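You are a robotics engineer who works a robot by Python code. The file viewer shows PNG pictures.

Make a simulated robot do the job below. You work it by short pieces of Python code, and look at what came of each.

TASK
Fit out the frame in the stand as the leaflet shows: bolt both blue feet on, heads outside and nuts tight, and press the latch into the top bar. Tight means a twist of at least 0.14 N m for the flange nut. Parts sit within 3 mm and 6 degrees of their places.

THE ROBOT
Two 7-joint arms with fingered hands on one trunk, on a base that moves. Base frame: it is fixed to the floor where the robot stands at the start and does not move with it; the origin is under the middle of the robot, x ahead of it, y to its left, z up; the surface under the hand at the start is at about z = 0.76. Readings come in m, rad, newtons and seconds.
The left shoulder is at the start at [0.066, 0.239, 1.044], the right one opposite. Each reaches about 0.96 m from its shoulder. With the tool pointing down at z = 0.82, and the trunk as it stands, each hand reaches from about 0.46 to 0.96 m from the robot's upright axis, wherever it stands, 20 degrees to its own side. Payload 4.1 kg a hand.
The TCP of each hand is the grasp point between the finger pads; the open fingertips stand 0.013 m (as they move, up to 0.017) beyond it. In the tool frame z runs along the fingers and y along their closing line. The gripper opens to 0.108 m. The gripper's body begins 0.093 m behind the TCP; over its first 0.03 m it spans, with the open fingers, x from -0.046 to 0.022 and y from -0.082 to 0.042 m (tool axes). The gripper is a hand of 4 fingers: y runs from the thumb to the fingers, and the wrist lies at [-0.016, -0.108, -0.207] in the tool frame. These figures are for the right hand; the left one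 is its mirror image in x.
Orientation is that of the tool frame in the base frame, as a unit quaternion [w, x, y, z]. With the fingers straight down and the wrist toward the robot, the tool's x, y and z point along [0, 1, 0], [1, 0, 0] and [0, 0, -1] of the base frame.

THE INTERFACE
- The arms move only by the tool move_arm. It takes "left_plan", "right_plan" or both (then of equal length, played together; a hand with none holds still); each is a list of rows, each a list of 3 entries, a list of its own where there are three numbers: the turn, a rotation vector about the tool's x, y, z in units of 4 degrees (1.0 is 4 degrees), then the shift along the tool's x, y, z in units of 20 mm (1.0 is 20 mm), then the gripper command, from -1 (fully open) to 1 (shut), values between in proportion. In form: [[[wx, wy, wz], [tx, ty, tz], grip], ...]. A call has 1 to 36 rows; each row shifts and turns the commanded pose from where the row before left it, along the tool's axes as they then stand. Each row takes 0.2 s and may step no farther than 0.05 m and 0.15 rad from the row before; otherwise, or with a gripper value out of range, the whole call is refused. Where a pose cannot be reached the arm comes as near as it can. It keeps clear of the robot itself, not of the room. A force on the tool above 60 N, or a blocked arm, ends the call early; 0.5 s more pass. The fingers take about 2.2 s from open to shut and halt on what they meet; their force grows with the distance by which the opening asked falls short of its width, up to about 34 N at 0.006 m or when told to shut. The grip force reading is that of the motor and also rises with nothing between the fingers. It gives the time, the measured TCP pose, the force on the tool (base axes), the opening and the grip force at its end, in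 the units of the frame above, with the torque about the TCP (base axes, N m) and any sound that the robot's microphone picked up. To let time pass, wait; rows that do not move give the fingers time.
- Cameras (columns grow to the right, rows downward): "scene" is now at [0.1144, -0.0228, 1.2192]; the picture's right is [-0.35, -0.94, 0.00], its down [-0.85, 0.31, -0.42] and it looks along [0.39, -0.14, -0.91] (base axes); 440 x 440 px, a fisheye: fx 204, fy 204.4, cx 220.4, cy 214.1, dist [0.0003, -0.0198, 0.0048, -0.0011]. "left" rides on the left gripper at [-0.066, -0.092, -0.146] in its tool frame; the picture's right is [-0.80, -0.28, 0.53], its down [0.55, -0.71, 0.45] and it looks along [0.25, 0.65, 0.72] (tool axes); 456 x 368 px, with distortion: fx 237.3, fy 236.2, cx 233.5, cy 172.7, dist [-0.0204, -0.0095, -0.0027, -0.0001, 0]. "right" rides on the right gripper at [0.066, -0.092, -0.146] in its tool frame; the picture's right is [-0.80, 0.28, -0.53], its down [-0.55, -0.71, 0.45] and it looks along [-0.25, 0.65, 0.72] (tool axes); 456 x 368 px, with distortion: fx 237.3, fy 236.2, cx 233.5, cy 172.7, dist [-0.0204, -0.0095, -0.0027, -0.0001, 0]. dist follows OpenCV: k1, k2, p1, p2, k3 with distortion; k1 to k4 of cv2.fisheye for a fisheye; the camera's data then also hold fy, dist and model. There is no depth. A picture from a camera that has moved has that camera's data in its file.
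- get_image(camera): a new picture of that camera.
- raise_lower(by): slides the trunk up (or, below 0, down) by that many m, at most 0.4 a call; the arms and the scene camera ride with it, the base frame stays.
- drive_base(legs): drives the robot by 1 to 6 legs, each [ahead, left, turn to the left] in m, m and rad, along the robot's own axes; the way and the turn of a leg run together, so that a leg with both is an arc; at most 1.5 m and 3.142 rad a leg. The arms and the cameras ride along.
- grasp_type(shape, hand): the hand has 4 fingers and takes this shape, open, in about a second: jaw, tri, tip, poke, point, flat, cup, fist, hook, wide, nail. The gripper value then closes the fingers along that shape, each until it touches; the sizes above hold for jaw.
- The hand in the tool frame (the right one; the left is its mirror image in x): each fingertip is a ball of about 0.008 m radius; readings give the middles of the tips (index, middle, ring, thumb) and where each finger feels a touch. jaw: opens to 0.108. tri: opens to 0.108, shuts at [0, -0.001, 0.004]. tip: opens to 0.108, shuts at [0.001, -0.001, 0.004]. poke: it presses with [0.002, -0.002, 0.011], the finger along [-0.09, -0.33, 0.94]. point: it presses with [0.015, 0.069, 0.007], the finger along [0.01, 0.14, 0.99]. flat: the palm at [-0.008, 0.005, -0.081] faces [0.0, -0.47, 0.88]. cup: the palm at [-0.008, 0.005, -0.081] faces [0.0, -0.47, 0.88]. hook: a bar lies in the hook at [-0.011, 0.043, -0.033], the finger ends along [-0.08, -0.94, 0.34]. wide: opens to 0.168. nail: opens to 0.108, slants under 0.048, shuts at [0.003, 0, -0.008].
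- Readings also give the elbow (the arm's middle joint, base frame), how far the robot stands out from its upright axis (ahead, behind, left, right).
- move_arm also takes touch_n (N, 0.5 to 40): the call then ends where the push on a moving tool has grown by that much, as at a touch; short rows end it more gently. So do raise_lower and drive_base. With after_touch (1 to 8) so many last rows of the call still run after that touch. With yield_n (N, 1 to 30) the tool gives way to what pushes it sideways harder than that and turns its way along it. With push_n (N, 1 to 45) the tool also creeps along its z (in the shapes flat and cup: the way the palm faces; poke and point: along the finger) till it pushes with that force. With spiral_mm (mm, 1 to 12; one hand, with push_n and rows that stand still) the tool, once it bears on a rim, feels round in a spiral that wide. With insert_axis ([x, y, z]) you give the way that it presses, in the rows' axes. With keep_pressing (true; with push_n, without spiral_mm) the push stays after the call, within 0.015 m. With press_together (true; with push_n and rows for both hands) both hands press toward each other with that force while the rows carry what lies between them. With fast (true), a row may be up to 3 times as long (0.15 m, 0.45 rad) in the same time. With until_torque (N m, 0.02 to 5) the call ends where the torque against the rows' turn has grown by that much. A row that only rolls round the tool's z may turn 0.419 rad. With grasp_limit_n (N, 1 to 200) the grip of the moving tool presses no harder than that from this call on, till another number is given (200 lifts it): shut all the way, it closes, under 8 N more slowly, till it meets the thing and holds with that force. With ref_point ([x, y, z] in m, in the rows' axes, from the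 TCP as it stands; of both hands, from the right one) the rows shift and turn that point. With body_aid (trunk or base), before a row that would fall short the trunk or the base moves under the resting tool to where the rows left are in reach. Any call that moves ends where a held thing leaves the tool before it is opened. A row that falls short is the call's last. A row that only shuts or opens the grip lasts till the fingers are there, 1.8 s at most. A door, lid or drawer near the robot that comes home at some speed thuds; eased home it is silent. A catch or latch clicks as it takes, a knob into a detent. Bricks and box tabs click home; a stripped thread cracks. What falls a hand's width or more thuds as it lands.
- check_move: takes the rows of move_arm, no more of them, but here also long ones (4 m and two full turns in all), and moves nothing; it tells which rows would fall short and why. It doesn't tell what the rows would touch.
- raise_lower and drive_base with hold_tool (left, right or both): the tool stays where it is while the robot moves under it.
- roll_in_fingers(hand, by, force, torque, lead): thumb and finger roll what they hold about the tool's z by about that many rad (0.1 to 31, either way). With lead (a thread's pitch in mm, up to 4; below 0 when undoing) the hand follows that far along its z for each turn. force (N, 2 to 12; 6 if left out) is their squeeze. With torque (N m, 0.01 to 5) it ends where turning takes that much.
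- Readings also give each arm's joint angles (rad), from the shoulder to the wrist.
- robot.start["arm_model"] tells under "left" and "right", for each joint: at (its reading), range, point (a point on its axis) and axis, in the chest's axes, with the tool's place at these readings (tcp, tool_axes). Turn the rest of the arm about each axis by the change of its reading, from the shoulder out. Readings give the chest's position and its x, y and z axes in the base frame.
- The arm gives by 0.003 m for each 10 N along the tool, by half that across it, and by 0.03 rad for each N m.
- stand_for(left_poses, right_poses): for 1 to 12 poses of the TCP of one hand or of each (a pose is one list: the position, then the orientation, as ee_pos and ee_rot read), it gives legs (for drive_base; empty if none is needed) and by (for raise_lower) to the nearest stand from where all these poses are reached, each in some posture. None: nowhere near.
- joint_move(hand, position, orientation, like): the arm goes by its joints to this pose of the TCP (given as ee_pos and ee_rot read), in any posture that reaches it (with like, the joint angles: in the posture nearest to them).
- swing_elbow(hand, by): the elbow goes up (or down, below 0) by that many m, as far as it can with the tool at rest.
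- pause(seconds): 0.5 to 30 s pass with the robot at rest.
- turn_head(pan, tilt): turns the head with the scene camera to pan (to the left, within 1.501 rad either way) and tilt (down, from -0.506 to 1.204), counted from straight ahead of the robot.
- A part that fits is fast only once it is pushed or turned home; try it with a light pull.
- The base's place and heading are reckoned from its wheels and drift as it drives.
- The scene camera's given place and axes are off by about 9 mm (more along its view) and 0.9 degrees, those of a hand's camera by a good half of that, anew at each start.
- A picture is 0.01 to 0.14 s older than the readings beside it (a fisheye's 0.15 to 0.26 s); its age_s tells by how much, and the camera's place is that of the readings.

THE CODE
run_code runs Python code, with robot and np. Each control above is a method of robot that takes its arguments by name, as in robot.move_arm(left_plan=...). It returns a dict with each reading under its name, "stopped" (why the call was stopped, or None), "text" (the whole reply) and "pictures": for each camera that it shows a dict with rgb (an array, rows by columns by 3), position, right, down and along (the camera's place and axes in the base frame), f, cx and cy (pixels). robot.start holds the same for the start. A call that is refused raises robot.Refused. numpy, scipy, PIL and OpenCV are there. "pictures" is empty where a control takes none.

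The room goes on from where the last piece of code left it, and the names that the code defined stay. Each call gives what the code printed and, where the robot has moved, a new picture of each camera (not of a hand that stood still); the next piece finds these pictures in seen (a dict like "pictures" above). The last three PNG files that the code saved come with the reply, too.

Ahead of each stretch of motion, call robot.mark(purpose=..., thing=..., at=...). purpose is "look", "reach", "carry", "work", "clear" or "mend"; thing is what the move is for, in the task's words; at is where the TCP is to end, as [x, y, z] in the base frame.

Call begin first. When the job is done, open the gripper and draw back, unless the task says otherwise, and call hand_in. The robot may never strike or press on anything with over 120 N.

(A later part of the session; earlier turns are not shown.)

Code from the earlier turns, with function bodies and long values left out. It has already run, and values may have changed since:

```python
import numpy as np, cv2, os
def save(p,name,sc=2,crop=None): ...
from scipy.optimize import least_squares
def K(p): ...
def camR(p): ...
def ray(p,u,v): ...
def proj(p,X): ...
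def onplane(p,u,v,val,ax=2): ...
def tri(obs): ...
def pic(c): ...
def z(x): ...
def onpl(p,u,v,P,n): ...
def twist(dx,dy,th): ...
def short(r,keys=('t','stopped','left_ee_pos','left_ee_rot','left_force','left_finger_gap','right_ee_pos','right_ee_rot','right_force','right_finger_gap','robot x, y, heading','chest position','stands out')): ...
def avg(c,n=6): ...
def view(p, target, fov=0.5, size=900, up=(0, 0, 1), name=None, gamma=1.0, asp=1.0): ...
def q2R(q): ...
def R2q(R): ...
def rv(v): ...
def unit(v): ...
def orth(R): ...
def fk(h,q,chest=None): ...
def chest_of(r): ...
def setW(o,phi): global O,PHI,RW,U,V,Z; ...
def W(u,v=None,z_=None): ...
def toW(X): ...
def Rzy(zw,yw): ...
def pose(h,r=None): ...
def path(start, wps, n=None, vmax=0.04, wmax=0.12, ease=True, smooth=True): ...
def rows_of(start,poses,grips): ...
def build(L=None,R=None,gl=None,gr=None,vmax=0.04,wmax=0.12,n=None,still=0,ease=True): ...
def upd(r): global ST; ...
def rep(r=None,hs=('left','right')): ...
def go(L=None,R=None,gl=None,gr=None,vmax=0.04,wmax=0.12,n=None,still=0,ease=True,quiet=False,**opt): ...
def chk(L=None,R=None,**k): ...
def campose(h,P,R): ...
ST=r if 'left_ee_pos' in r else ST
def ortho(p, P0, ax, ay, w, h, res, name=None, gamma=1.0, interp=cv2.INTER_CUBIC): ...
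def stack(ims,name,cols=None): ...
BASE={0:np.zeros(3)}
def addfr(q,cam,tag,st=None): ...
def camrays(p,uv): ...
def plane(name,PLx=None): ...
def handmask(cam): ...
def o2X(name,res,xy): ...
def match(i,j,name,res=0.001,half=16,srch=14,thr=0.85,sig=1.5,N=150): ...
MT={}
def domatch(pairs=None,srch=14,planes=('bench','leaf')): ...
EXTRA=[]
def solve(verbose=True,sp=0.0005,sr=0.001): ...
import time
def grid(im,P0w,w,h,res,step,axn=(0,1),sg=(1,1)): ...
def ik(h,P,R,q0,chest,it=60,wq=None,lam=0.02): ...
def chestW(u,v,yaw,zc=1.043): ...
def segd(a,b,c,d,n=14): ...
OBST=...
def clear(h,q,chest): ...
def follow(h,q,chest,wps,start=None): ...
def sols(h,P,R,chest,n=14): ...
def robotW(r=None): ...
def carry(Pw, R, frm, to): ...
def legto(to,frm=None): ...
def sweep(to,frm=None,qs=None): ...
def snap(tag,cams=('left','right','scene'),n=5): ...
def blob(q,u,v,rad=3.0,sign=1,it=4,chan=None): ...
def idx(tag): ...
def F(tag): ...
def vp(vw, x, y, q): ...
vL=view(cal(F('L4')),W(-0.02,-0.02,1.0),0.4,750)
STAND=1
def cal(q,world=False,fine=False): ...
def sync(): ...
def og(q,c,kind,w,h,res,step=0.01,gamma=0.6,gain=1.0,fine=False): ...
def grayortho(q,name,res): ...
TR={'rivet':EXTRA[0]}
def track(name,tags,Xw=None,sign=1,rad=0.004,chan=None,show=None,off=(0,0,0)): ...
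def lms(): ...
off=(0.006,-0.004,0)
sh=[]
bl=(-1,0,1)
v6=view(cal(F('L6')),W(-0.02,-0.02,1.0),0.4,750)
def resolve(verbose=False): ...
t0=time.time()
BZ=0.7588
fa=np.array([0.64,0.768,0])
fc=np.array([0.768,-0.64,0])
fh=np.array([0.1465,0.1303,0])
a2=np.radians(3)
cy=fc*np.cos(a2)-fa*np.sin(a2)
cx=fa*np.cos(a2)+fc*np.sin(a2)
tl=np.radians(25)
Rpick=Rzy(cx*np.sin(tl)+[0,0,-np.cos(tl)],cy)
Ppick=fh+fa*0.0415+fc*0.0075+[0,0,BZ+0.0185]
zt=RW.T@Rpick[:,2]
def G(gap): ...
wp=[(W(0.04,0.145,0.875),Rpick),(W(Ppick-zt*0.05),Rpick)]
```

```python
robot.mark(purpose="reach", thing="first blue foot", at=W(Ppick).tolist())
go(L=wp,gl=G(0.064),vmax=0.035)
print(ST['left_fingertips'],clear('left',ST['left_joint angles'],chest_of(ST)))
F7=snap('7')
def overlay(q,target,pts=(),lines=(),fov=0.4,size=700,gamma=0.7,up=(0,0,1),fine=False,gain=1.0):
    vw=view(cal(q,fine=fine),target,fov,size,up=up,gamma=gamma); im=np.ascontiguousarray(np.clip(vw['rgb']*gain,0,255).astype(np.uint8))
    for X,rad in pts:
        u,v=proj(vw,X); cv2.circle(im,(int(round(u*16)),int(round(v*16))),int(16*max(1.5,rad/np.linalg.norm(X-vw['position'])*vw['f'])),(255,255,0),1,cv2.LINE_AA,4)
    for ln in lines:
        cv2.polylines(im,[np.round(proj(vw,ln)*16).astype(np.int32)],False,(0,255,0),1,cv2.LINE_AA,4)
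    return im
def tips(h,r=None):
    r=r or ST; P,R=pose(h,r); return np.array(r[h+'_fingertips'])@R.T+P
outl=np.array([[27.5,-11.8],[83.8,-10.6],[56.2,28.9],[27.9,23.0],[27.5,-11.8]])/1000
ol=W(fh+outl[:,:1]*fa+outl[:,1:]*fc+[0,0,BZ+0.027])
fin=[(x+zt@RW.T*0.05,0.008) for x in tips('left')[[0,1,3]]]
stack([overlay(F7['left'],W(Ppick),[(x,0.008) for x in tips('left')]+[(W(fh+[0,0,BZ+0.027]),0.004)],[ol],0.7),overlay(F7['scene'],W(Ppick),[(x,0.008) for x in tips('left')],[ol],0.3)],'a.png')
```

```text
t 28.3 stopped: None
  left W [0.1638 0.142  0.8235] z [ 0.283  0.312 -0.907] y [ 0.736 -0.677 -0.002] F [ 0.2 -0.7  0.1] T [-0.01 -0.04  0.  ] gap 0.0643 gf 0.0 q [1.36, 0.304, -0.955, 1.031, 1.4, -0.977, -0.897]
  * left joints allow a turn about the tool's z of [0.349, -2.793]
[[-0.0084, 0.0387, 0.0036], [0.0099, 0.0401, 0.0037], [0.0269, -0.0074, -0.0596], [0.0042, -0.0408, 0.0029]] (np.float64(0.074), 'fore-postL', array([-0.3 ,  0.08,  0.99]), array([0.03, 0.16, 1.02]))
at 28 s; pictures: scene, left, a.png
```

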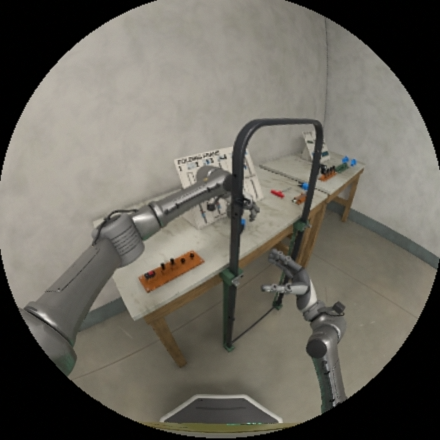

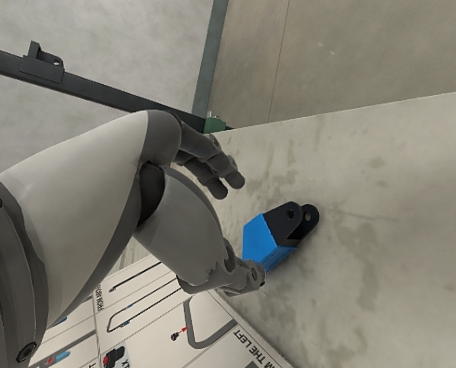

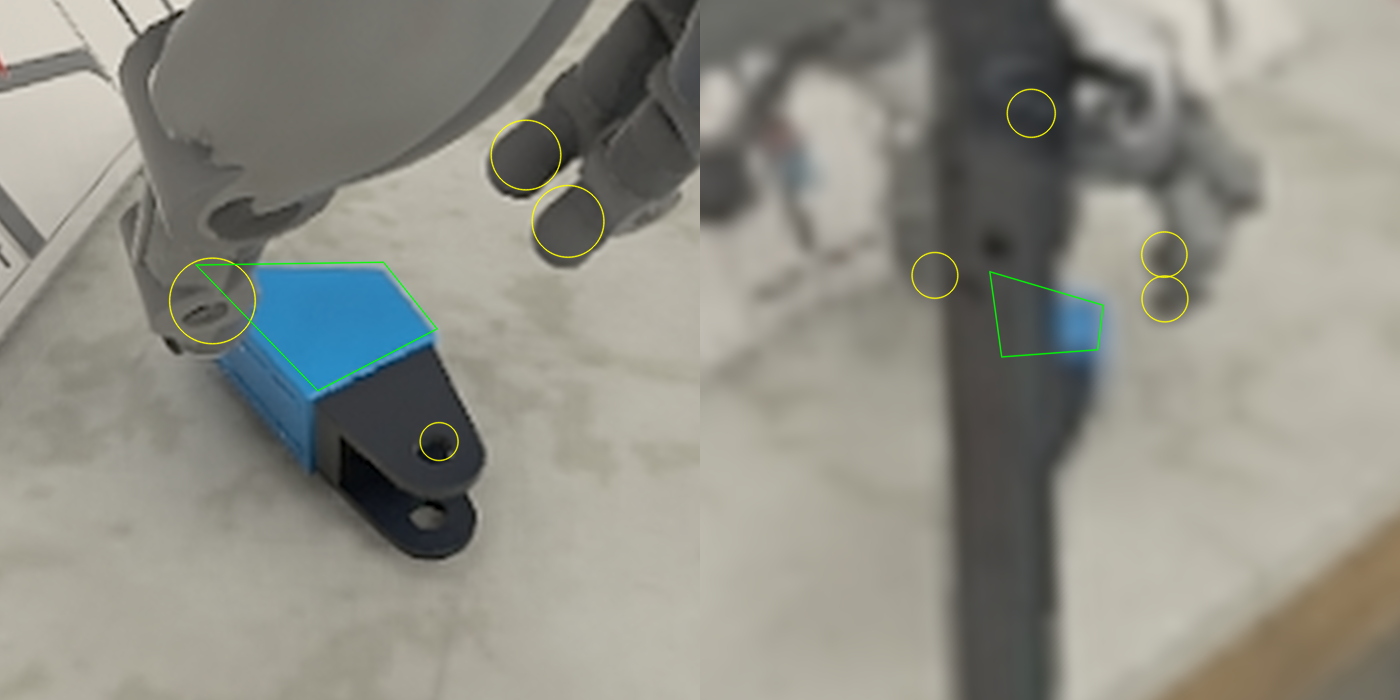

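```python
from scipy.ndimage import map_coordinates, gaussian_filter1d
def seg(a,b,n,m=0.12):
    a=np.array(a,float); b=np.array(b,float); s=np.linspace(m,1-m,n)[:,None]; return a+s*(b-a),np.tile(unit(b-a),(n,1))
def arc(x,r,a0,a1,n,c=(0,0)):
    a=np.linspace(a0,a1,n); return np.c_[np.full(n,x),c[0]+r*np.cos(a),c[1]+r*np.sin(a)],np.c_[np.zeros(n),-np.sin(a),np.cos(a)]
def prism_tris(poly,x0,x1):
    T=[]; n=len(poly); P0=[[x0,*p] for p in poly]; P1=[[x1,*p] for p in poly]
    for i in range(1,n-1): T+=[[P0[0],P0[i],P0[i+1]],[P1[0],P1[i],P1[i+1]]]
    for i in range(n): j=(i+1)%n; T+=[[P0[i],P0[j],P1[j]],[P0[i],P1[j],P1[i]]]
    return T
def tangent(p,r,side):
    d=np.hypot(*p); return np.arctan2(p[1],p[0])+side*np.arccos(r/d)
FP=dict(Ay=-11.8,Az=-27.7,Ty=-10.6,Tz=-84.5,Cy=28.9,Cz=-56.2,By=23.0,tb=13.2,to=12.6,gi=7.7,rf=9.5,ay=-11.0,by=22.0,ds=-21.5,rh=4.2)
def foot_model(p):
    A=(p['Ay'],p['Az']);T=(p['Ty'],p['Tz']);C=(p['Cy'],p['Cz']);B=(p['By'],p['Az']); E=[]; lab=[]
    def add(e,l): E.append(e); lab.extend([l]*len(e[0]))
    for s in(-1,1):
        for a,b,n in((A,T,12),(T,C,10),(C,B,7),(B,A,8)): add(seg([s*p['tb'],*a],[s*p['tb'],*b],n),'blue')
    for a in(A,C,B): add(seg([-p['tb'],*a],[p['tb'],*a],6),'blue')
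    a_=(p['ay'],p['Az']); b_=(p['by'],p['Az']); t0=tangent(b_,p['rf'],1); t1=tangent(a_,p['rf'],-1)%(2*np.pi)
    pa=p['rf']*np.array([np.cos(t1),np.sin(t1)]); pb=p['rf']*np.array([np.cos(t0),np.sin(t0)])
    sa=pa+(np.array(a_)-pa)*(p['ds']-pa[1])/(a_[1]-pa[1]); sb=pb+(np.array(b_)-pb)*(p['ds']-pb[1])/(b_[1]-pb[1])
    for s in(-1,1):
        for x,ea,eb,l in((s*p['to'],a_,b_,'out'),(s*p['gi'],sa,sb,'in')):
            add(arc(x,p['rf'],t0,t1,12),'fork'+l); add(seg([x,*pa],[x,*ea],7),'fork'+l); add(seg([x,*pb],[x,*eb],7),'fork'+l)
            add(arc(x,p['rh'],0,2*np.pi*11/12,12),'hole'+l)
    for a in(sa,sb): add(seg([-p['gi'],*a],[p['gi'],*a],4,0.2),'slot')
    ring=[tuple(p['rf']*np.array([np.cos(a),np.sin(a)])) for a in np.linspace(t0,t1,9)]
    sol=[([A,T,C,B],-p['tb'],p['tb'],None),([tuple(sa),a_,b_,tuple(sb)],-p['to'],p['to'],None),(ring+[tuple(sa),tuple(sb)],-p['to'],-p['gi'],p['rh']),(ring+[tuple(sa),tuple(sb)],p['gi'],p['to'],p['rh'])]
    return np.vstack([e[0] for e in E])/1000,np.vstack([e[1] for e in E]),np.array(lab),sol
def inside(sol,X,eps=0.25):
    X=X*1000; o=np.zeros(X.shape[:-1],bool)
    for poly,x0,x1,rh in sol:
        P=np.array(poly); m=(X[...,0]>x0+eps)&(X[...,0]<x1-eps)
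        if not m.any(): continue
        Y=X[m][:,1:]; ar=np.sum(P[:,0]*np.roll(P[:,1],-1)-P[:,1]*np.roll(P[:,0],-1)); ok=np.ones(len(Y),bool)
        for a,b in zip(P,np.roll(P,-1,0)):
            d=b-a; L=np.linalg.norm(d)
            if L>1e-6: ok&=np.sign(ar)*(d[0]*(Y[:,1]-a[1])-d[1]*(Y[:,0]-a[0]))/L>eps
        if rh: ok&=np.hypot(Y[:,0],Y[:,1])>rh+eps
        o[m]|=ok
    return o
def occluded(sol,P,R,X,cpos):
    s=np.r_[np.arange(0.0006,0.03,0.0006),np.arange(0.03,0.11,0.0015)]; d=cpos-X; d/=np.linalg.norm(d,axis=1)[:,None]
    return inside(sol,((X[:,None]+s[None,:,None]*d[:,None])-P)@R).any(1)
def hand_caps(h,r):
    P,R=pose(h,r); sx=1 if h=='right' else -1; t=np.array(r[h+'_fingertips']); caps=[]
    base=[[0.008,0.030,-0.075],[-0.015,0.033,-0.078],[-0.037,0.030,-0.078]]
    for k in range(3):
        b=np.array(base[k])*[sx,1,1]
        if t[k][2]<-0.03: caps.append((b,t[k],0.016)); continue
        mid=(b+t[k])/2+[0,0.012+0.2*max(0,0.06-t[k][1]),0.006]; caps+=[(b,mid,0.012),(mid,t[k]+[0,0,0.001],0.0105)]
    b=np.array([0.0,-0.03,-0.10]); mid=np.array([t[3][0],0.55*t[3][1]-0.024,-0.042]); caps+=[(b,mid,0.02),(mid,t[3]+[0,0,0.001],0.0125)]
    caps+=[(np.array([-0.013*sx,0.02,-0.09]),np.array([-0.016*sx,-0.06,-0.15]),0.036)]
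    return [(P+R@a,P+R@b,r_) for a,b,r_ in caps]
def capocc(caps,X,cpos):
    s=np.linspace(0.004,0.97,70); S=X[:,None]+s[None,:,None]*(cpos-X)[:,None]; o=np.zeros(len(X),bool)
    for a,b,r_ in caps:
        t=np.clip(((S-a)@(b-a))/((b-a)@(b-a)),0,1); o|=(np.linalg.norm(S-(a+t[...,None]*(b-a)),axis=2)<r_).any(1)
    return o
def edgesearch(q,uv,nrm,rng_,thr):
    s=np.arange(-rng_-1,rng_+1.01,0.1); im=q.get('_g')
    if im is None: im=q['_g']=255*(np.clip(q['rgb'].astype(float),0,255)/255)**0.85
    tg=np.c_[-nrm[:,1],nrm[:,0]]; prof=0
    for k in(-0.8,0,0.8):
        pts=uv[:,None]+s[None,:,None]*nrm[:,None]+k*tg[:,None]
        prof=prof+np.stack([map_coordinates(im[...,c],[pts[...,1],pts[...,0]],order=3,mode='nearest') for c in range(3)],-1)/3
    g=np.linalg.norm(gaussian_filter1d(prof,3,axis=1,order=1),axis=2)*10/np.sqrt(3)
    pk=(g[:,1:-1]>g[:,:-2])&(g[:,1:-1]>=g[:,2:])&(g[:,1:-1]>thr)&(np.abs(s[1:-1])<=rng_)
    sc=np.where(pk,np.sqrt(g[:,1:-1])*np.exp(-(s[1:-1]/rng_)**2),0); k=sc.argmax(1)
    return s[1:-1][k],sc.max(1)>0,g[np.arange(len(k)),k+1]
def fit(model,par,views,P,R,free=(),rngs=(4,2.5,1.5,1.2),thr=4,others=(),prior=(0.004,0.08),labs=None,fine=False,psd=2.0,verbose=True,handocc=True):
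    # views: list of (frame, attach); attach None (static) or (P_tool,R_tool); P,R pose in W-odom or tool frame
    par=dict(par); P0,R0_=np.array(P,float),np.array(R); p0=np.array([par[k] for k in free]); x=np.r_[np.zeros(6),p0]; cams=[cal(q,fine=fine) for q,_ in views]
    def geo(x):
        pp=dict(par); pp.update(zip(free,x[6:])); X,T,lab,sol=model(pp); return X,T,lab,sol,P0+x[:3],R0_@rv(x[3:6]),pp
    for rg in rngs:
        X,T,lab,sol,P,R,_=geo(x); obs=[]
        for (q,at),c in zip(views,cams):
            Pw,Rw=(P,R) if at is None else (at[0]+at[1]@P,at[1]@R)
            Xw=X@Rw.T+Pw; uv=proj(c,Xw); d=proj(c,Xw+T@Rw.T*1e-4)-uv; L=np.linalg.norm(d,axis=1); nrm=np.c_[-d[:,1],d[:,0]]/L[:,None]
            ok=~occluded(sol,Pw,Rw,Xw,c['position'])&(L>0.35*np.median(L))&(uv.min(1)>3)&(uv[:,0]<q['rgb'].shape[1]-4)&(uv[:,1]<q['rgb'].shape[0]-4)
            for s2,P2,R2_ in others: ok&=~occluded(s2,P2,R2_,Xw,c['position'])
            if handocc and q['stand']==STAND:
                for h in('left','right'): ok&=~capocc(hand_caps(h,q['st']),Xw,c['position'])
            if labs is not None: ok&=np.isin(lab,labs)
            ii=np.where(ok)[0]; s,f,g=edgesearch(q,uv[ii],nrm[ii],rg,thr); ii=ii[f]
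            obs.append((ii,uv[ii]+s[f,None]*nrm[ii],nrm[ii],np.minimum(1,np.sqrt(g[f]/15))))
        def res(x):
            X,T,lab,sol,P,R,_=geo(x); o=[]
            for (q,at),c,(ii,m,nrm,w) in zip(views,cams,obs):
                if len(ii)==0: continue
                Pw,Rw=(P,R) if at is None else (at[0]+at[1]@P,at[1]@R)
                o.append(np.sum((np.atleast_2d(proj(c,X[ii]@Rw.T+Pw))-m)*nrm,1)*w/0.3)
            o=np.concatenate(o); o=o/(1+(o/(rg*0.9))**2)**0.42
            return np.r_[o,x[:3]/prior[0],x[3:6]/prior[1],(x[6:]-p0)/psd]
        s_=least_squares(res,x,x_scale=np.r_[[1e-3]*3,[0.02]*3,np.ones(len(free))],max_nfev=15); x=s_.x
    X,T,lab,sol,P,R,pp=geo(x); sd=np.sqrt(np.diag(np.linalg.inv(s_.jac.T@s_.jac)))
    if verbose: print('n',[len(o[0]) for o in obs],'rms px',round(0.3*np.sqrt(np.mean(s_.fun**2)),2),'moved mm',(x[:3]*1000).round(1),'deg',np.degrees(x[3:6]).round(1),'sd',(sd[:3]*1000).round(2),np.degrees(sd[3:6]).round(2),{k:(round(float(pp[k]),2),round(float(s),2)) for k,s in zip(free,sd[6:])})
    return P,R,pp,obs
def showfit(model,par,q,Pw,Rw,fov=0.5,size=700,gamma=0.6,fine=False,center=(0,0,-0.03),gain=1.0,more=(),up=(0,0,1)):
    c=cal(q,fine=fine); pts=[]
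    for m,p_,P_,R_ in [(model,par,Pw,Rw)]+list(more):
        X,T,lab,sol=m(p_); Xw=X@R_.T+P_; ok=~occluded(sol,P_,R_,Xw,c['position']); pts+=[(x,0) for x in Xw[ok]]
    return overlay(q,Pw+Rw@np.array(center),pts,fov=fov,size=size,gamma=gamma,fine=fine,gain=gain,up=up)
domatch([(idx(t),j) for t in('L7','S7') for j in range(idx(t))],srch=5); resolve()
Pf=W(fh+[0,0,BZ+0.0132]); Rf=RW@np.c_[[0,0,-1],fc,-fa]; Rf=orth(Rf)
vs=[(F('R3'),None),(F('L7'),None),(F('R2'),None)]
Pf,Rf,_,_=fit(foot_model,FP,vs,Pf,Rf,fine=True)
Pf,Rf,FP2,_=fit(foot_model,FP,vs,Pf,Rf,free=[k for k in FP if k!='Ty'],fine=True,rngs=(2,1.5,1.2))
print(toW(Pf),RW.T@Rf)
stack([showfit(foot_model,FP2,q,Pf,Rf,f,fine=True) for (q,_),f in zip(vs[:2],(0.33,0.5))],'a.png')
```

```text
scene [  4.71     7.8027  -3.2031 -13.9703   1.0256   7.5489] sd [1.1 1.  1.1 1.1 1.1 0.8]
left [-3.3655 -0.2262 -6.5077  0.1997  1.4408 -3.7788] sd [0.7 0.6 0.8 0.8 1.  0.8]
right [ 4.5399  1.0203 -3.9354 -0.5593  4.4482 -5.2083] sd [0.6 0.7 0.7 0.8 0.9 0.7]
{'bench': array([0.7585]), 'leaf': array([-0.0103,  0.5236, -0.0042]), 'floor': array([0.])} [0.6 1.  1.3 1.5] {0: array([0., 0., 0.]), 1: array([-0.0071,  0.0027,  0.0016])}
robot in W [-0.428  -0.427  -0.6986]
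rivet [-0.0072 -0.0347  1.0233] {'R4': (-0.4, 0.7), 'L4': (-1.0, -0.3), 'L3': (0.3, 0.1), 'S3': (0.1, 0.1), 'R5': (-0.4, -0.2), 'R6': (1.0, 0.4)}
holeL [-0.0295 -0.0224  0.9954] {'L3': (0.3, -0.3), 'L4': (-0.6, -0.2), 'L6': (0.9, 0.2)}
sFL [-0.2709  0.1     0.7663] {'L3': (-0.0, 0.2), 'L6': (-0.3, 0.1)}
ph [-0.0064  0.0106  0.9597] {'L6': (0.5, 0.1), 'L4': (-0.4, -0.1), 'L3': (0.3, -0.1)}
n [136, 121, 153] rms px 0.25 moved mm [-0.7  1.  -0.5] deg [ 1.   1.  -0.8] sd [0.07 0.07 0.1 ] [0.12 0.16 0.24] {}
n [154, 155, 173] rms px 0.2 moved mm [ 1.2  0.6 -0.2] deg [-1.1 -0.4  0.7] sd [0.07 0.07 0.07] [0.16 0.15 0.17] {'Ay': (-13.26, 0.21), 'Az': (-26.3, 0.14), 'Tz': (-85.26, 0.39), 'Cy': (29.07, 0.24), 'Cz': (-55.05, 0.28), 'By': (23.27, 0.22), 'tb': (13.19, 0.14), 'to': (11.14, 0.1), 'gi': (10.5, 0.08), 'rf': (11.23, 0.06), 'ay': (-13.16, 0.2), 'by': (22.18, 0.21), 'ds': (-16.26, 0.21), 'rh': (3.44, 0.07)}
[0.1472 0.1318 0.7712] [[ 0.0058  0.7695 -0.6386]
 [ 0.0094 -0.6386 -0.7695]
 [-0.9999 -0.0016 -0.0109]]
at 28 s; pictures: a.png
```

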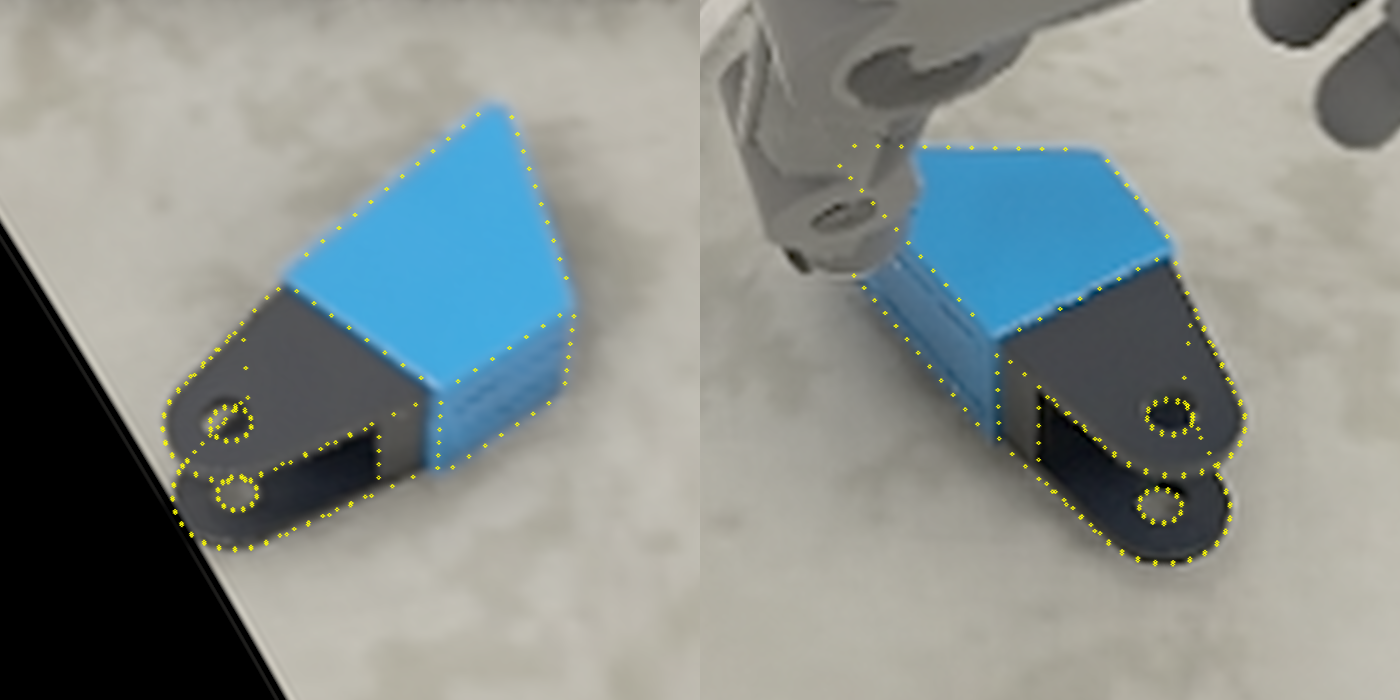

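```python
FP3=dict(FP2,to=12.4,gi=9.4,rh=4.0,rf=10.3,ds=-17.5)
a=view(cal(F('L7'),fine=True),Pf+Rf@[0,0,-0.008],0.25,750,gamma=0.5)['rgb']; b=view(cal(F('R3'),fine=True),Pf+Rf@[0,0,-0.008],0.17,750,gamma=0.5)['rgb']
f=lambda x:np.clip((x-50)*2.2,0,255)
stack([f(a),f(b),showfit(foot_model,FP3,F('L7'),Pf,Rf,0.25,750,0.5,True,(0,0,-0.008),1.3),showfit(foot_model,FP3,F('R3'),Pf,Rf,0.17,750,0.5,True,(0,0,-0.008),1.3)],'a.png',2)
```

```text
at 28 s; pictures: a.png
```

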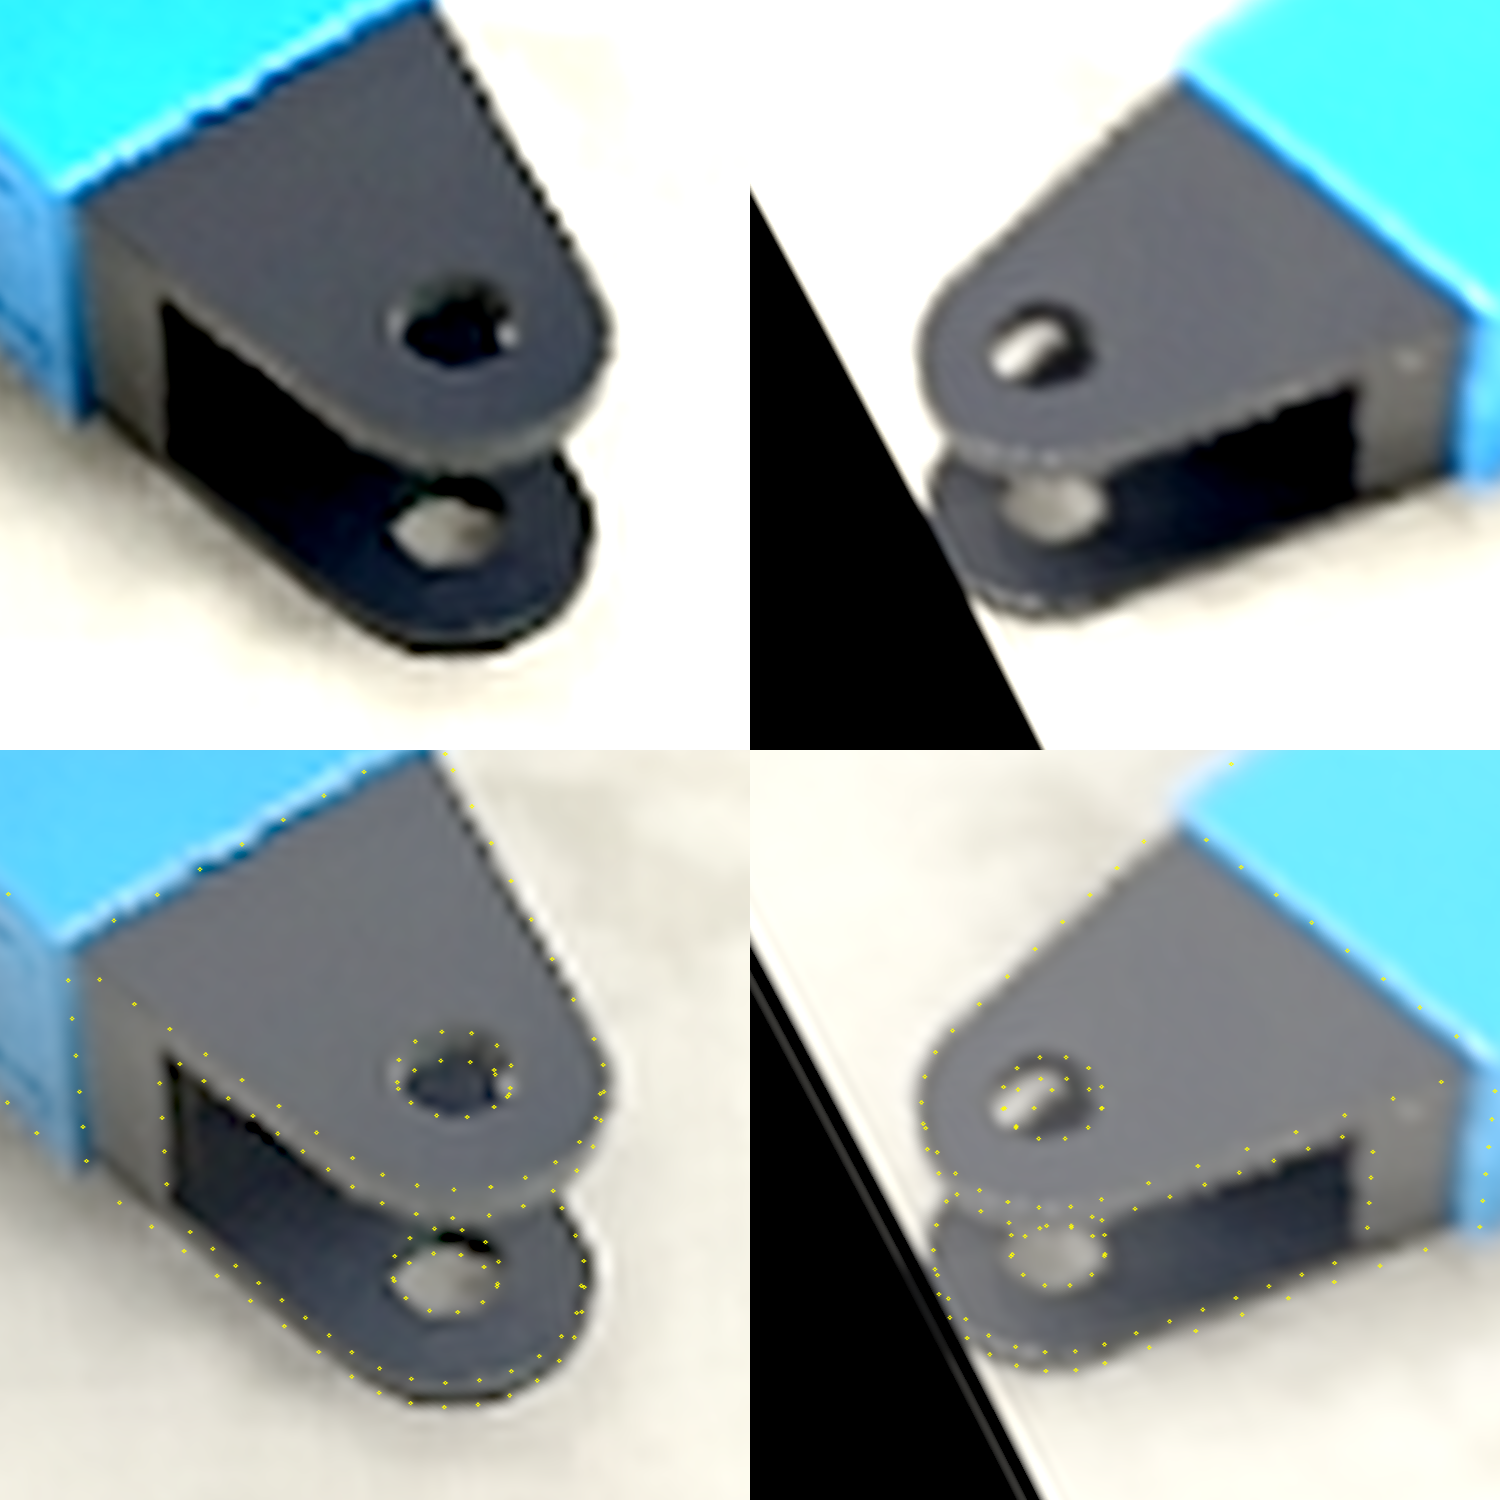

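```python
def contour(sol,P,R,X,T,cpos):
    d=X-cpos; d/=np.linalg.norm(d,axis=1)[:,None]; n=np.cross(d,T); n/=np.linalg.norm(n,axis=1)[:,None]+1e-9
    s=np.arange(-0.003,0.0031,0.0002); hit=[]
    for sg in(-1,1): hit.append(inside(sol,((X+sg*0.0004*n)[:,None]+s[None,:,None]*d[:,None]-P)@R,0.0).any(1))
    return ~(hit[0]&hit[1])
import inspect
CREASE=('blue','crease')
def fit(model,par,views,P,R,free=(),rngs=(4,2.5,1.5,1.2),thr=4,others=(),prior=(0.004,0.08),labs=None,fine=False,psd=2.0,verbose=True,handocc=True):
    global LASTOBS
    par=dict(par); P0,R0_=np.array(P,float),np.array(R); p0=np.array([par[k] for k in free]); x=np.r_[np.zeros(6),p0]; cams=[cal(q,fine=fine) for q,_ in views]
    cache={}
    def geo(x):
        pp=dict(par); pp.update(zip(free,x[6:])); key=tuple(x[6:])
        if key not in cache: cache[key]=model(pp)
        X,T,lab,sol=cache[key]; return X,T,lab,sol,P0+x[:3],R0_@rv(x[3:6]),pp
    for rg in rngs:
        X,T,lab,sol,P,R,_=geo(x); obs=[]
        for (q,at),c in zip(views,cams):
            Pw,Rw=(P,R) if at is None else (at[0]+at[1]@P,at[1]@R)
            Xw=X@Rw.T+Pw; uv=proj(c,Xw); d=proj(c,Xw+T@Rw.T*1e-4)-uv; L=np.linalg.norm(d,axis=1); nrm=np.c_[-d[:,1],d[:,0]]/L[:,None]
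            ok=~occluded(sol,Pw,Rw,Xw,c['position'])&(L>0.35*np.median(L))&(uv.min(1)>3)&(uv[:,0]<q['rgb'].shape[1]-4)&(uv[:,1]<q['rgb'].shape[0]-4)
            ok&=contour(sol,Pw,Rw,Xw,T@Rw.T,c['position'])|np.isin(lab,CREASE)
            for s2,P2,R2_ in others: ok&=~occluded(s2,P2,R2_,Xw,c['position'])
            if handocc and q['stand']==STAND:
                for h in('left','right'): ok&=~capocc(hand_caps(h,q['st']),Xw,c['position'])
            if labs is not None: ok&=np.isin(lab,labs)
            ii=np.where(ok)[0]
            if len(ii)==0: obs.append((ii,None,None,None)); continue
            s,f,g=edgesearch(q,uv[ii],nrm[ii],rg,thr); ii=ii[f]
            obs.append((ii,uv[ii]+s[f,None]*nrm[ii],nrm[ii],np.minimum(1,np.sqrt(g[f]/15))))
        def res(x):
            X,T,lab,sol,P,R,_=geo(x); o=[]
            for (q,at),c,(ii,m,nrm,w) in zip(views,cams,obs):
                if len(ii)==0: continue
                Pw,Rw=(P,R) if at is None else (at[0]+at[1]@P,at[1]@R)
                o.append(np.sum((np.atleast_2d(proj(c,X[ii]@Rw.T+Pw))-m)*nrm,1)*w/0.3)
            o=np.concatenate(o); o=o/(1+(o/(rg*0.9))**2)**0.42
            return np.r_[o,x[:3]/prior[0],x[3:6]/prior[1],(x[6:]-p0)/psd]
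        s_=least_squares(res,x,x_scale=np.r_[[1e-3]*3,[0.02]*3,np.ones(len(free))],max_nfev=15); x=s_.x
    X,T,lab,sol,P,R,pp=geo(x); sd=np.sqrt(np.diag(np.linalg.inv(s_.jac.T@s_.jac))); LASTOBS=obs
    if verbose: print('n',[len(o[0]) for o in obs],'rms px',round(0.3*np.sqrt(np.mean(s_.fun**2)),2),'moved mm',(x[:3]*1000).round(1),'deg',np.degrees(x[3:6]).round(1),'sd',(sd[:3]*1000).round(2),np.degrees(sd[3:6]).round(2),{k:(round(float(pp[k]),2),round(float(s),2)) for k,s in zip(free,sd[6:])})
    return P,R,{k:float(v) for k,v in pp.items()},obs
def showfit(model,par,q,Pw,Rw,fov=0.5,size=700,gamma=0.6,fine=False,center=(0,0,-0.03),gain=1.0,more=(),up=(0,0,1)):
    c=cal(q,fine=fine); pts=[]; al=[(model,par,Pw,Rw)]+list(more); ms=[m(p_) for m,p_,_,_ in al]
    for (m,p_,P_,R_),(X,T,lab,sol) in zip(al,ms):
        Xw=X@R_.T+P_; ok=contour(sol,P_,R_,Xw,T@R_.T,c['position'])|np.isin(lab,CREASE)|np.char.startswith(lab,'hole')
        for (_,_,P2,R2_),m2 in zip(al,ms): ok&=~occluded(m2[3],P2,R2_,Xw,c['position'])
        pts+=[(x,0) for x in Xw[ok]]
    return overlay(q,Pw+Rw@np.array(center),pts,fov=fov,size=size,gamma=gamma,fine=fine,gain=gain,up=up)
FP3=dict(FP2,to=11.7,gi=8.8,rh=4.2,rf=11,ds=-16.5)
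Pf,Rf,FP,_=fit(foot_model,FP3,vs,Pf,Rf,free=[k for k in FP if k!='Ty'],fine=True,rngs=(1.5,1.2,1.2))
print(toW(Pf),RW.T@Rf)
# lug model: origin on the hole's axis in the lug's mid-plane; x=+u (sx=+1 left lug: post toward +x)
LP=dict(t=7.8,r=9.8,top=21.5,rh=4.0,b0=1.0,b1=29.5,bf=-11.0,bz=31.0,s0=14.0,s1=30.0,sf=18.0,sb=35.0,sz0=-10.5,sz1=35.0,p0=15.5,p1=28.5,pf=21.5,pb=47.0,sx=1.0)
def lug_model(p):
    E=[];lab=[];sx=p['sx']
    def add(e,l): E.append(e); lab.extend([l]*len(e[0]))
    def box(x0,x1,y0,y1,z0,z1,l,n=6,only=None):
        for y in(y0,y1):
            for z_ in(z0,z1):
                if only is None: add(seg([x0,y,z_],[x1,y,z_],n),l)
        for x in(x0,x1):
            for z_ in(z0,z1):
                if only is None: add(seg([x,y0,z_],[x,y1,z_],n),l)
            for y in(y0,y1): add(seg([x,y,z0],[x,y,z1],max(3,int((z1-z0)/5))),l)
        return ([(y0,z0),(y1,z0),(y1,z1),(y0,z1)],min(x0,x1),max(x0,x1),None)
    r_=p['r']; t=p['t']
    for s in(-1,1):
        add(arc(s*t,r_*0.985,np.pi,2*np.pi,14),'lug'); add(arc(s*t,p['rh'],0,2*np.pi*13/14,14),'hole')
        for y in(-r_,r_): add(seg([s*t,y,0],[s*t,y,p['top']],8),'lug')
    add(seg([-sx*t,-r_,p['top']],[-sx*t,r_,p['top']],5),'lug')
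    for y in(-r_,r_): add(seg([-sx*t,y,p['top']],[sx*p['b0'],y,p['top']],3),'lug')
    ring=[(r_*np.cos(a),r_*np.sin(a)) for a in np.linspace(np.pi,2*np.pi,11)]+[(r_,p['top']),(-r_,p['top'])]
    sol=[(ring,-t,t,p['rh']),box(sx*p['b0'],sx*p['b1'],p['bf'],p['sf'],p['top'],p['bz'],'tube'),box(sx*p['s0'],sx*p['s1'],p['sf'],p['sb'],p['sz0'],p['sz1'],'sleeve',4),box(sx*p['p0'],sx*p['p1'],p['pf'],p['pb'],-90,100,'post',only=1)]
    return np.vstack([e[0] for e in E])/1000,np.vstack([e[1] for e in E]),np.array(lab),sol
Pl=W(-0.0217,-0.0224,0.9954); Rl=RW.copy(); vl=[(F(t),None) for t in('L3','L4','R4','R5','L6','R6','L7')]
Pl,Rl,LP2,_=fit(lug_model,LP,vl,Pl,Rl,free=[k for k in LP if k not in('sx','sb')],fine=True,rngs=(2.5,1.5,1.2,1.2),prior=(0.003,0.004),psd=1.5,handocc=False)
print(toW(Pl),RW.T@Rl)
stack([showfit(lug_model,LP2,q,Pl,Rl,0.085/np.linalg.norm(Pl-q['position']),500,fine=True,center=(0.01,0.01,0.01),gain=1.2) for q,_ in vl[:3]+vl[4:]],'a.png',3)
```

```text
n [119, 114, 130] rms px 0.16 moved mm [-0.2 -0.3  0.3] deg [-0.  -0.2  0. ] sd [0.07 0.08 0.09] [0.16 0.16 0.18] {'Ay': (-13.35, 0.22), 'Az': (-26.58, 0.14), 'Tz': (-85.62, 0.4), 'Cy': (29.13, 0.24), 'Cz': (-55.33, 0.28), 'By': (23.39, 0.22), 'tb': (13.05, 0.13), 'to': (11.88, 0.16), 'gi': (9.52, 0.17), 'rf': (10.74, 0.09), 'ay': (-12.53, 0.21), 'by': (21.77, 0.24), 'ds': (-16.5, 2.0), 'rh': (4.0, 0.1)}
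[0.147  0.1316 0.7715] [[ 0.0038  0.7698 -0.6382]
 [ 0.0063 -0.6382 -0.7698]
 [-1.     -0.0011 -0.0072]]
n [121, 140, 140, 134, 145, 173, 2] rms px 0.2 moved mm [-0.1 -0.3 -0.5] deg [-0.1  0.   0. ] sd [0.05 0.05 0.09] [0.06 0.04 0.14] {'t': (7.85, 0.06), 'r': (9.16, 0.06), 'top': (22.44, 0.13), 'rh': (3.91, 0.11), 'b0': (1.03, 0.15), 'b1': (28.89, 0.13), 'bf': (-12.24, 0.13), 'bz': (32.07, 0.11), 's0': (13.88, 0.13), 's1': (32.44, 0.13), 'sf': (15.71, 0.21), 'sz0': (-11.76, 0.7), 'sz1': (35.81, 0.17), 'p0': (15.38, 0.11), 'p1': (30.87, 0.11), 'pf': (19.4, 0.12), 'pb': (44.27, 0.1)}
[-0.0218 -0.0226  0.9949] [[ 1.     -0.0006  0.0009]
 [ 0.0006  1.      0.0011]
 [-0.0009 -0.0011  1.    ]]
at 28 s; pictures: a.png
```

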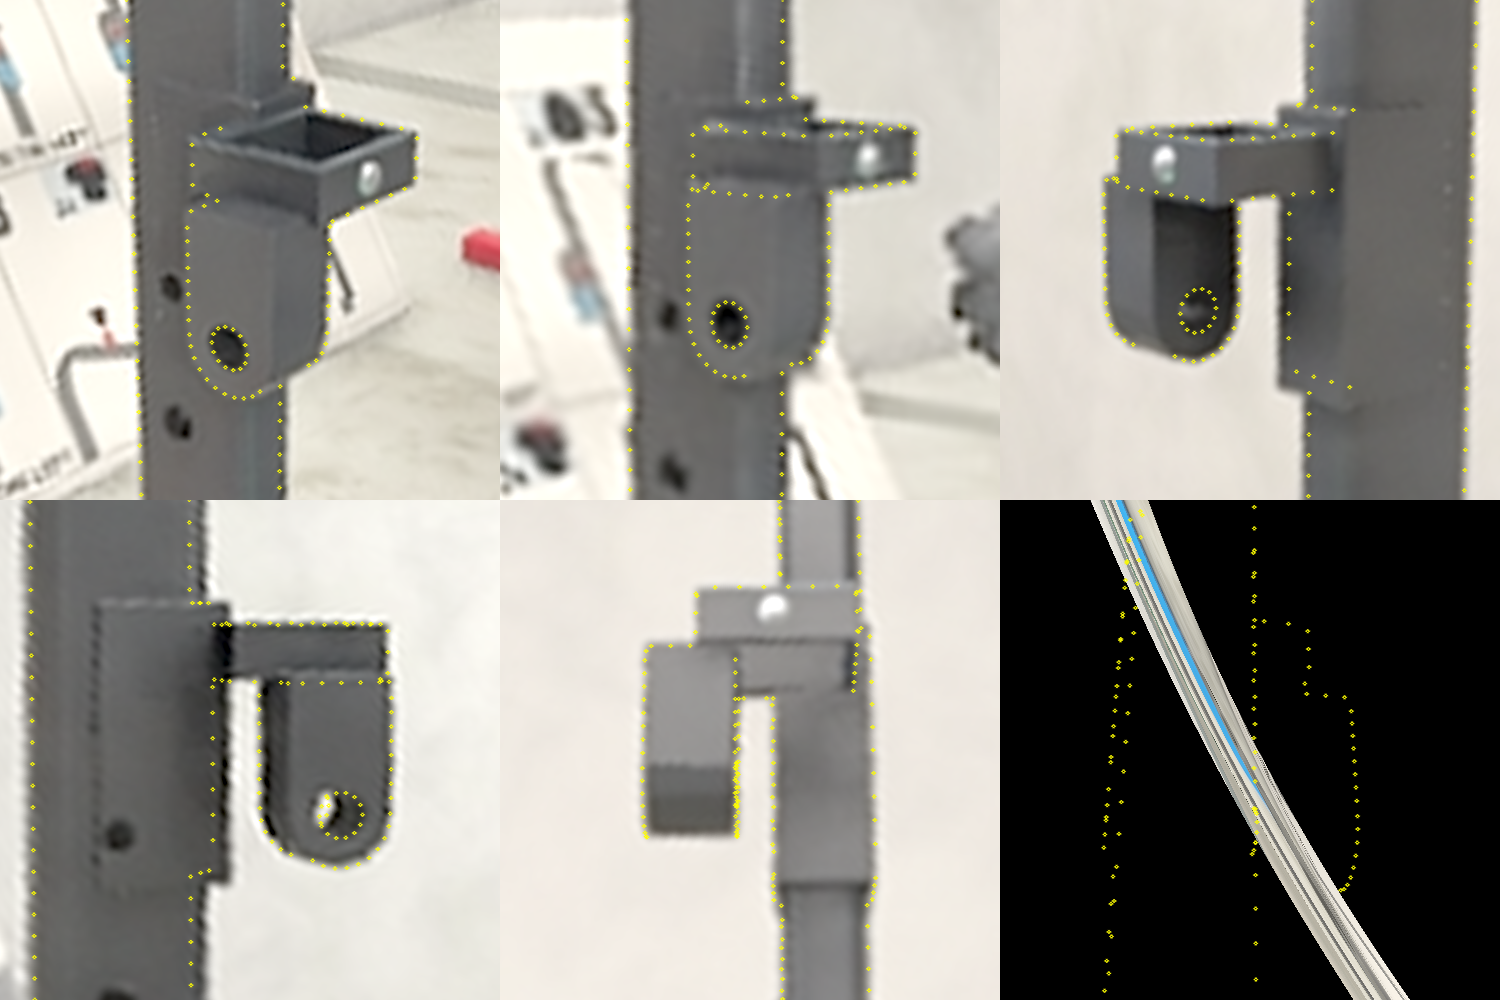

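```python
vl=vl[:-1]
Pl,Rl,LP,_=fit(lug_model,dict(LP2,sf=13.0,pf=17.0,sz0=-13),vl,Pl,Rl,free=[k for k in LP if k not in('sx','sb')],fine=True,rngs=(1.5,1.2,1.2),prior=(0.003,0.004),psd=1.5,handocc=False)
LUGL=toW(Pl); print(LUGL)
FP['gi']=9.0
Ppick=toW(Pf+Rf@[0,0.0075,-0.0405]); Ppick[2]=0.7585+0.0195; print(Ppick)
go(L=(W(Ppick),Rpick),vmax=0.015,touch_n=6)
print(toW(tips('left')))
if not ST['stopped']:
    go(L=(W(Ppick),Rpick),gl=1.0,n=1,grasp_limit_n=20)
    print(ST['left_fingertips'])
F8=snap('8',('left',))
stack([showfit(foot_model,FP,F8['left'],Pf,Rf,0.7,800)],'a.png')
```

```text
n [118, 145, 153, 134, 144, 175] rms px 0.19 moved mm [-0.  0. -0.] deg [ 0.  -0.   0.2] sd [0.05 0.05 0.09] [0.04 0.04 0.13] {'t': (7.86, 0.06), 'r': (9.15, 0.06), 'top': (22.42, 0.13), 'rh': (3.97, 0.11), 'b0': (1.07, 0.14), 'b1': (28.92, 0.13), 'bf': (-12.29, 0.13), 'bz': (32.08, 0.11), 's0': (14.2, 0.12), 's1': (32.42, 0.13), 'sf': (12.6, 0.17), 'sz0': (-13.88, 0.32), 'sz1': (36.12, 0.16), 'p0': (15.64, 0.11), 'p1': (30.95, 0.11), 'pf': (17.32, 0.1), 'pb': (44.28, 0.11)}
[-0.0218 -0.0226  0.9949]
[0.1786 0.158  0.778 ]
t 31.1 stopped: None
  left W [0.1799 0.1578 0.7774] z [ 0.288  0.307 -0.907] y [ 0.729 -0.685 -0.   ] F [ 0.3 -1.1  1.9] T [-0.01 -0.01  0.06] gap 0.0641 gf 0.0 q [1.37, 0.182, -0.922, 0.74, 1.47, -0.939, -1.131]
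  * left_touch [[-0.0129, 0.0419, 0.0128], None, None, None]
  * left joints allow a turn about the tool's z of [0.0, -2.269]
[[0.2039 0.1269 0.7706]
 [0.2163 0.138  0.7782]
 [0.174  0.1624 0.8428]
 [0.1536 0.1894 0.7766]]
t 32.6 stopped: None
  left W [0.1778 0.1574 0.7784] z [ 0.292  0.315 -0.903] y [ 0.735 -0.678  0.002] F [ 0.7 -1.4  2. ] T [-0.07 -0.05 -0.01] gap 0.0362 gf 9.9 q [1.358, 0.197, -0.932, 0.784, 1.447, -0.927, -1.094]
  * left_touch [[-0.0124, 0.021, 0.0111], None, None, [0.0029, -0.0231, 0.0033]]
  * left joints allow a turn about the tool's z of [0.0, -2.269]
[[-0.0091, 0.0215, 0.0044], [0.0102, 0.0256, 0.005], [0.0269, -0.0074, -0.0596], [0.0035, -0.0308, 0.0026]]
at 33 s; pictures: scene, left, a.png
```

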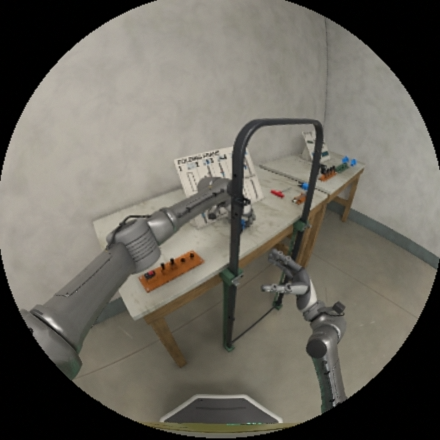

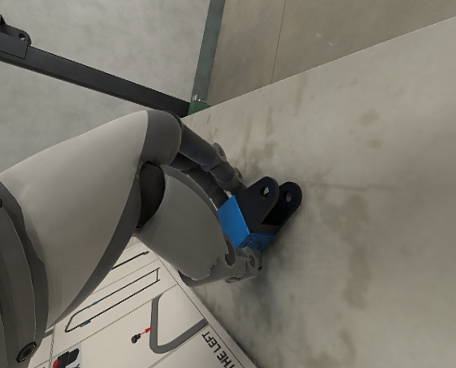

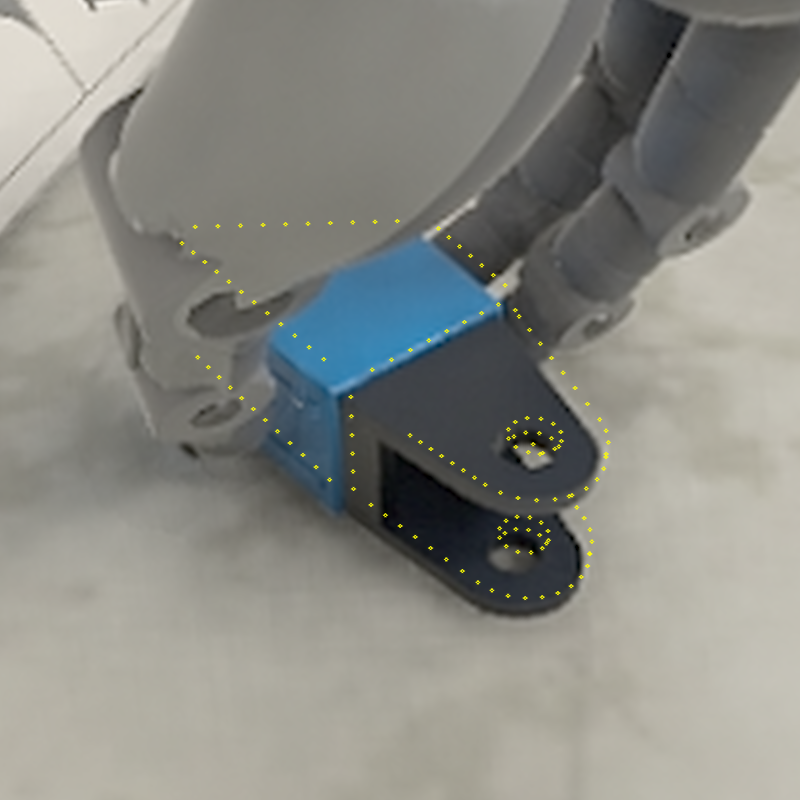

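```python
robot.mark(purpose="carry", thing="first blue foot", at=W(-0.022,-0.015,0.954).tolist())
P,R=pose('left')
go(L=[(P+[0,0,0.002],R),(P+RW@[-0.006,-0.004,0.03],R)],vmax=0.008,ease=True)
print(ST['left_fingertips'])
F9=snap('9',('left',))
Pt,Rt_=pose('left'); pf=R.T@(Pf-P)+[0,-0.004,0]; rf=R.T@Rf
pf,rf,_,_=fit(foot_model,FP,[(F9['left'],(Pt,Rt_))],pf,rf,rngs=(6,4,2.5,1.5,1.2))
print(pf,rf)
stack([showfit(foot_model,FP,F9['left'],Pt+Rt_@pf,Rt_@rf,0.6,800)],'a.png')
```

```text
t 34.3 stopped: None
  left W [0.1715 0.1538 0.8082] z [ 0.291  0.314 -0.904] y [ 0.735 -0.678  0.001] F [-0.3 -0.8 -0.8] T [-0.02 -0.01  0.03] gap 0.0343 gf 14.2 q [1.368, 0.257, -0.948, 0.906, 1.433, -0.953, -0.998]
  * left_touch [[-0.0092, 0.0165, 0.004], [0.0097, 0.019, 0.0038], None, [0.0025, -0.0222, 0.003]]
  * left joints allow a turn about the tool's z of [0.175, -2.618]
[[-0.0093, 0.0222, 0.0042], [0.0086, 0.0237, 0.0038], [0.0272, -0.0047, -0.0707], [0.0025, -0.0282, 0.0032]]
n [97] rms px 0.17 moved mm [-2.4  1.6 -3.5] deg [ 0.5 -2.8 -0.9] sd [0.06 0.19 0.29] [0.24 0.22 0.19] {}
[-0.0413 -0.0076 -0.0145] [[-0.4669  0.0316 -0.8838]
 [-0.0163  0.9989  0.0444]
 [ 0.8842  0.0351 -0.4658]]
at 34 s; pictures: scene, left, a.png
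```

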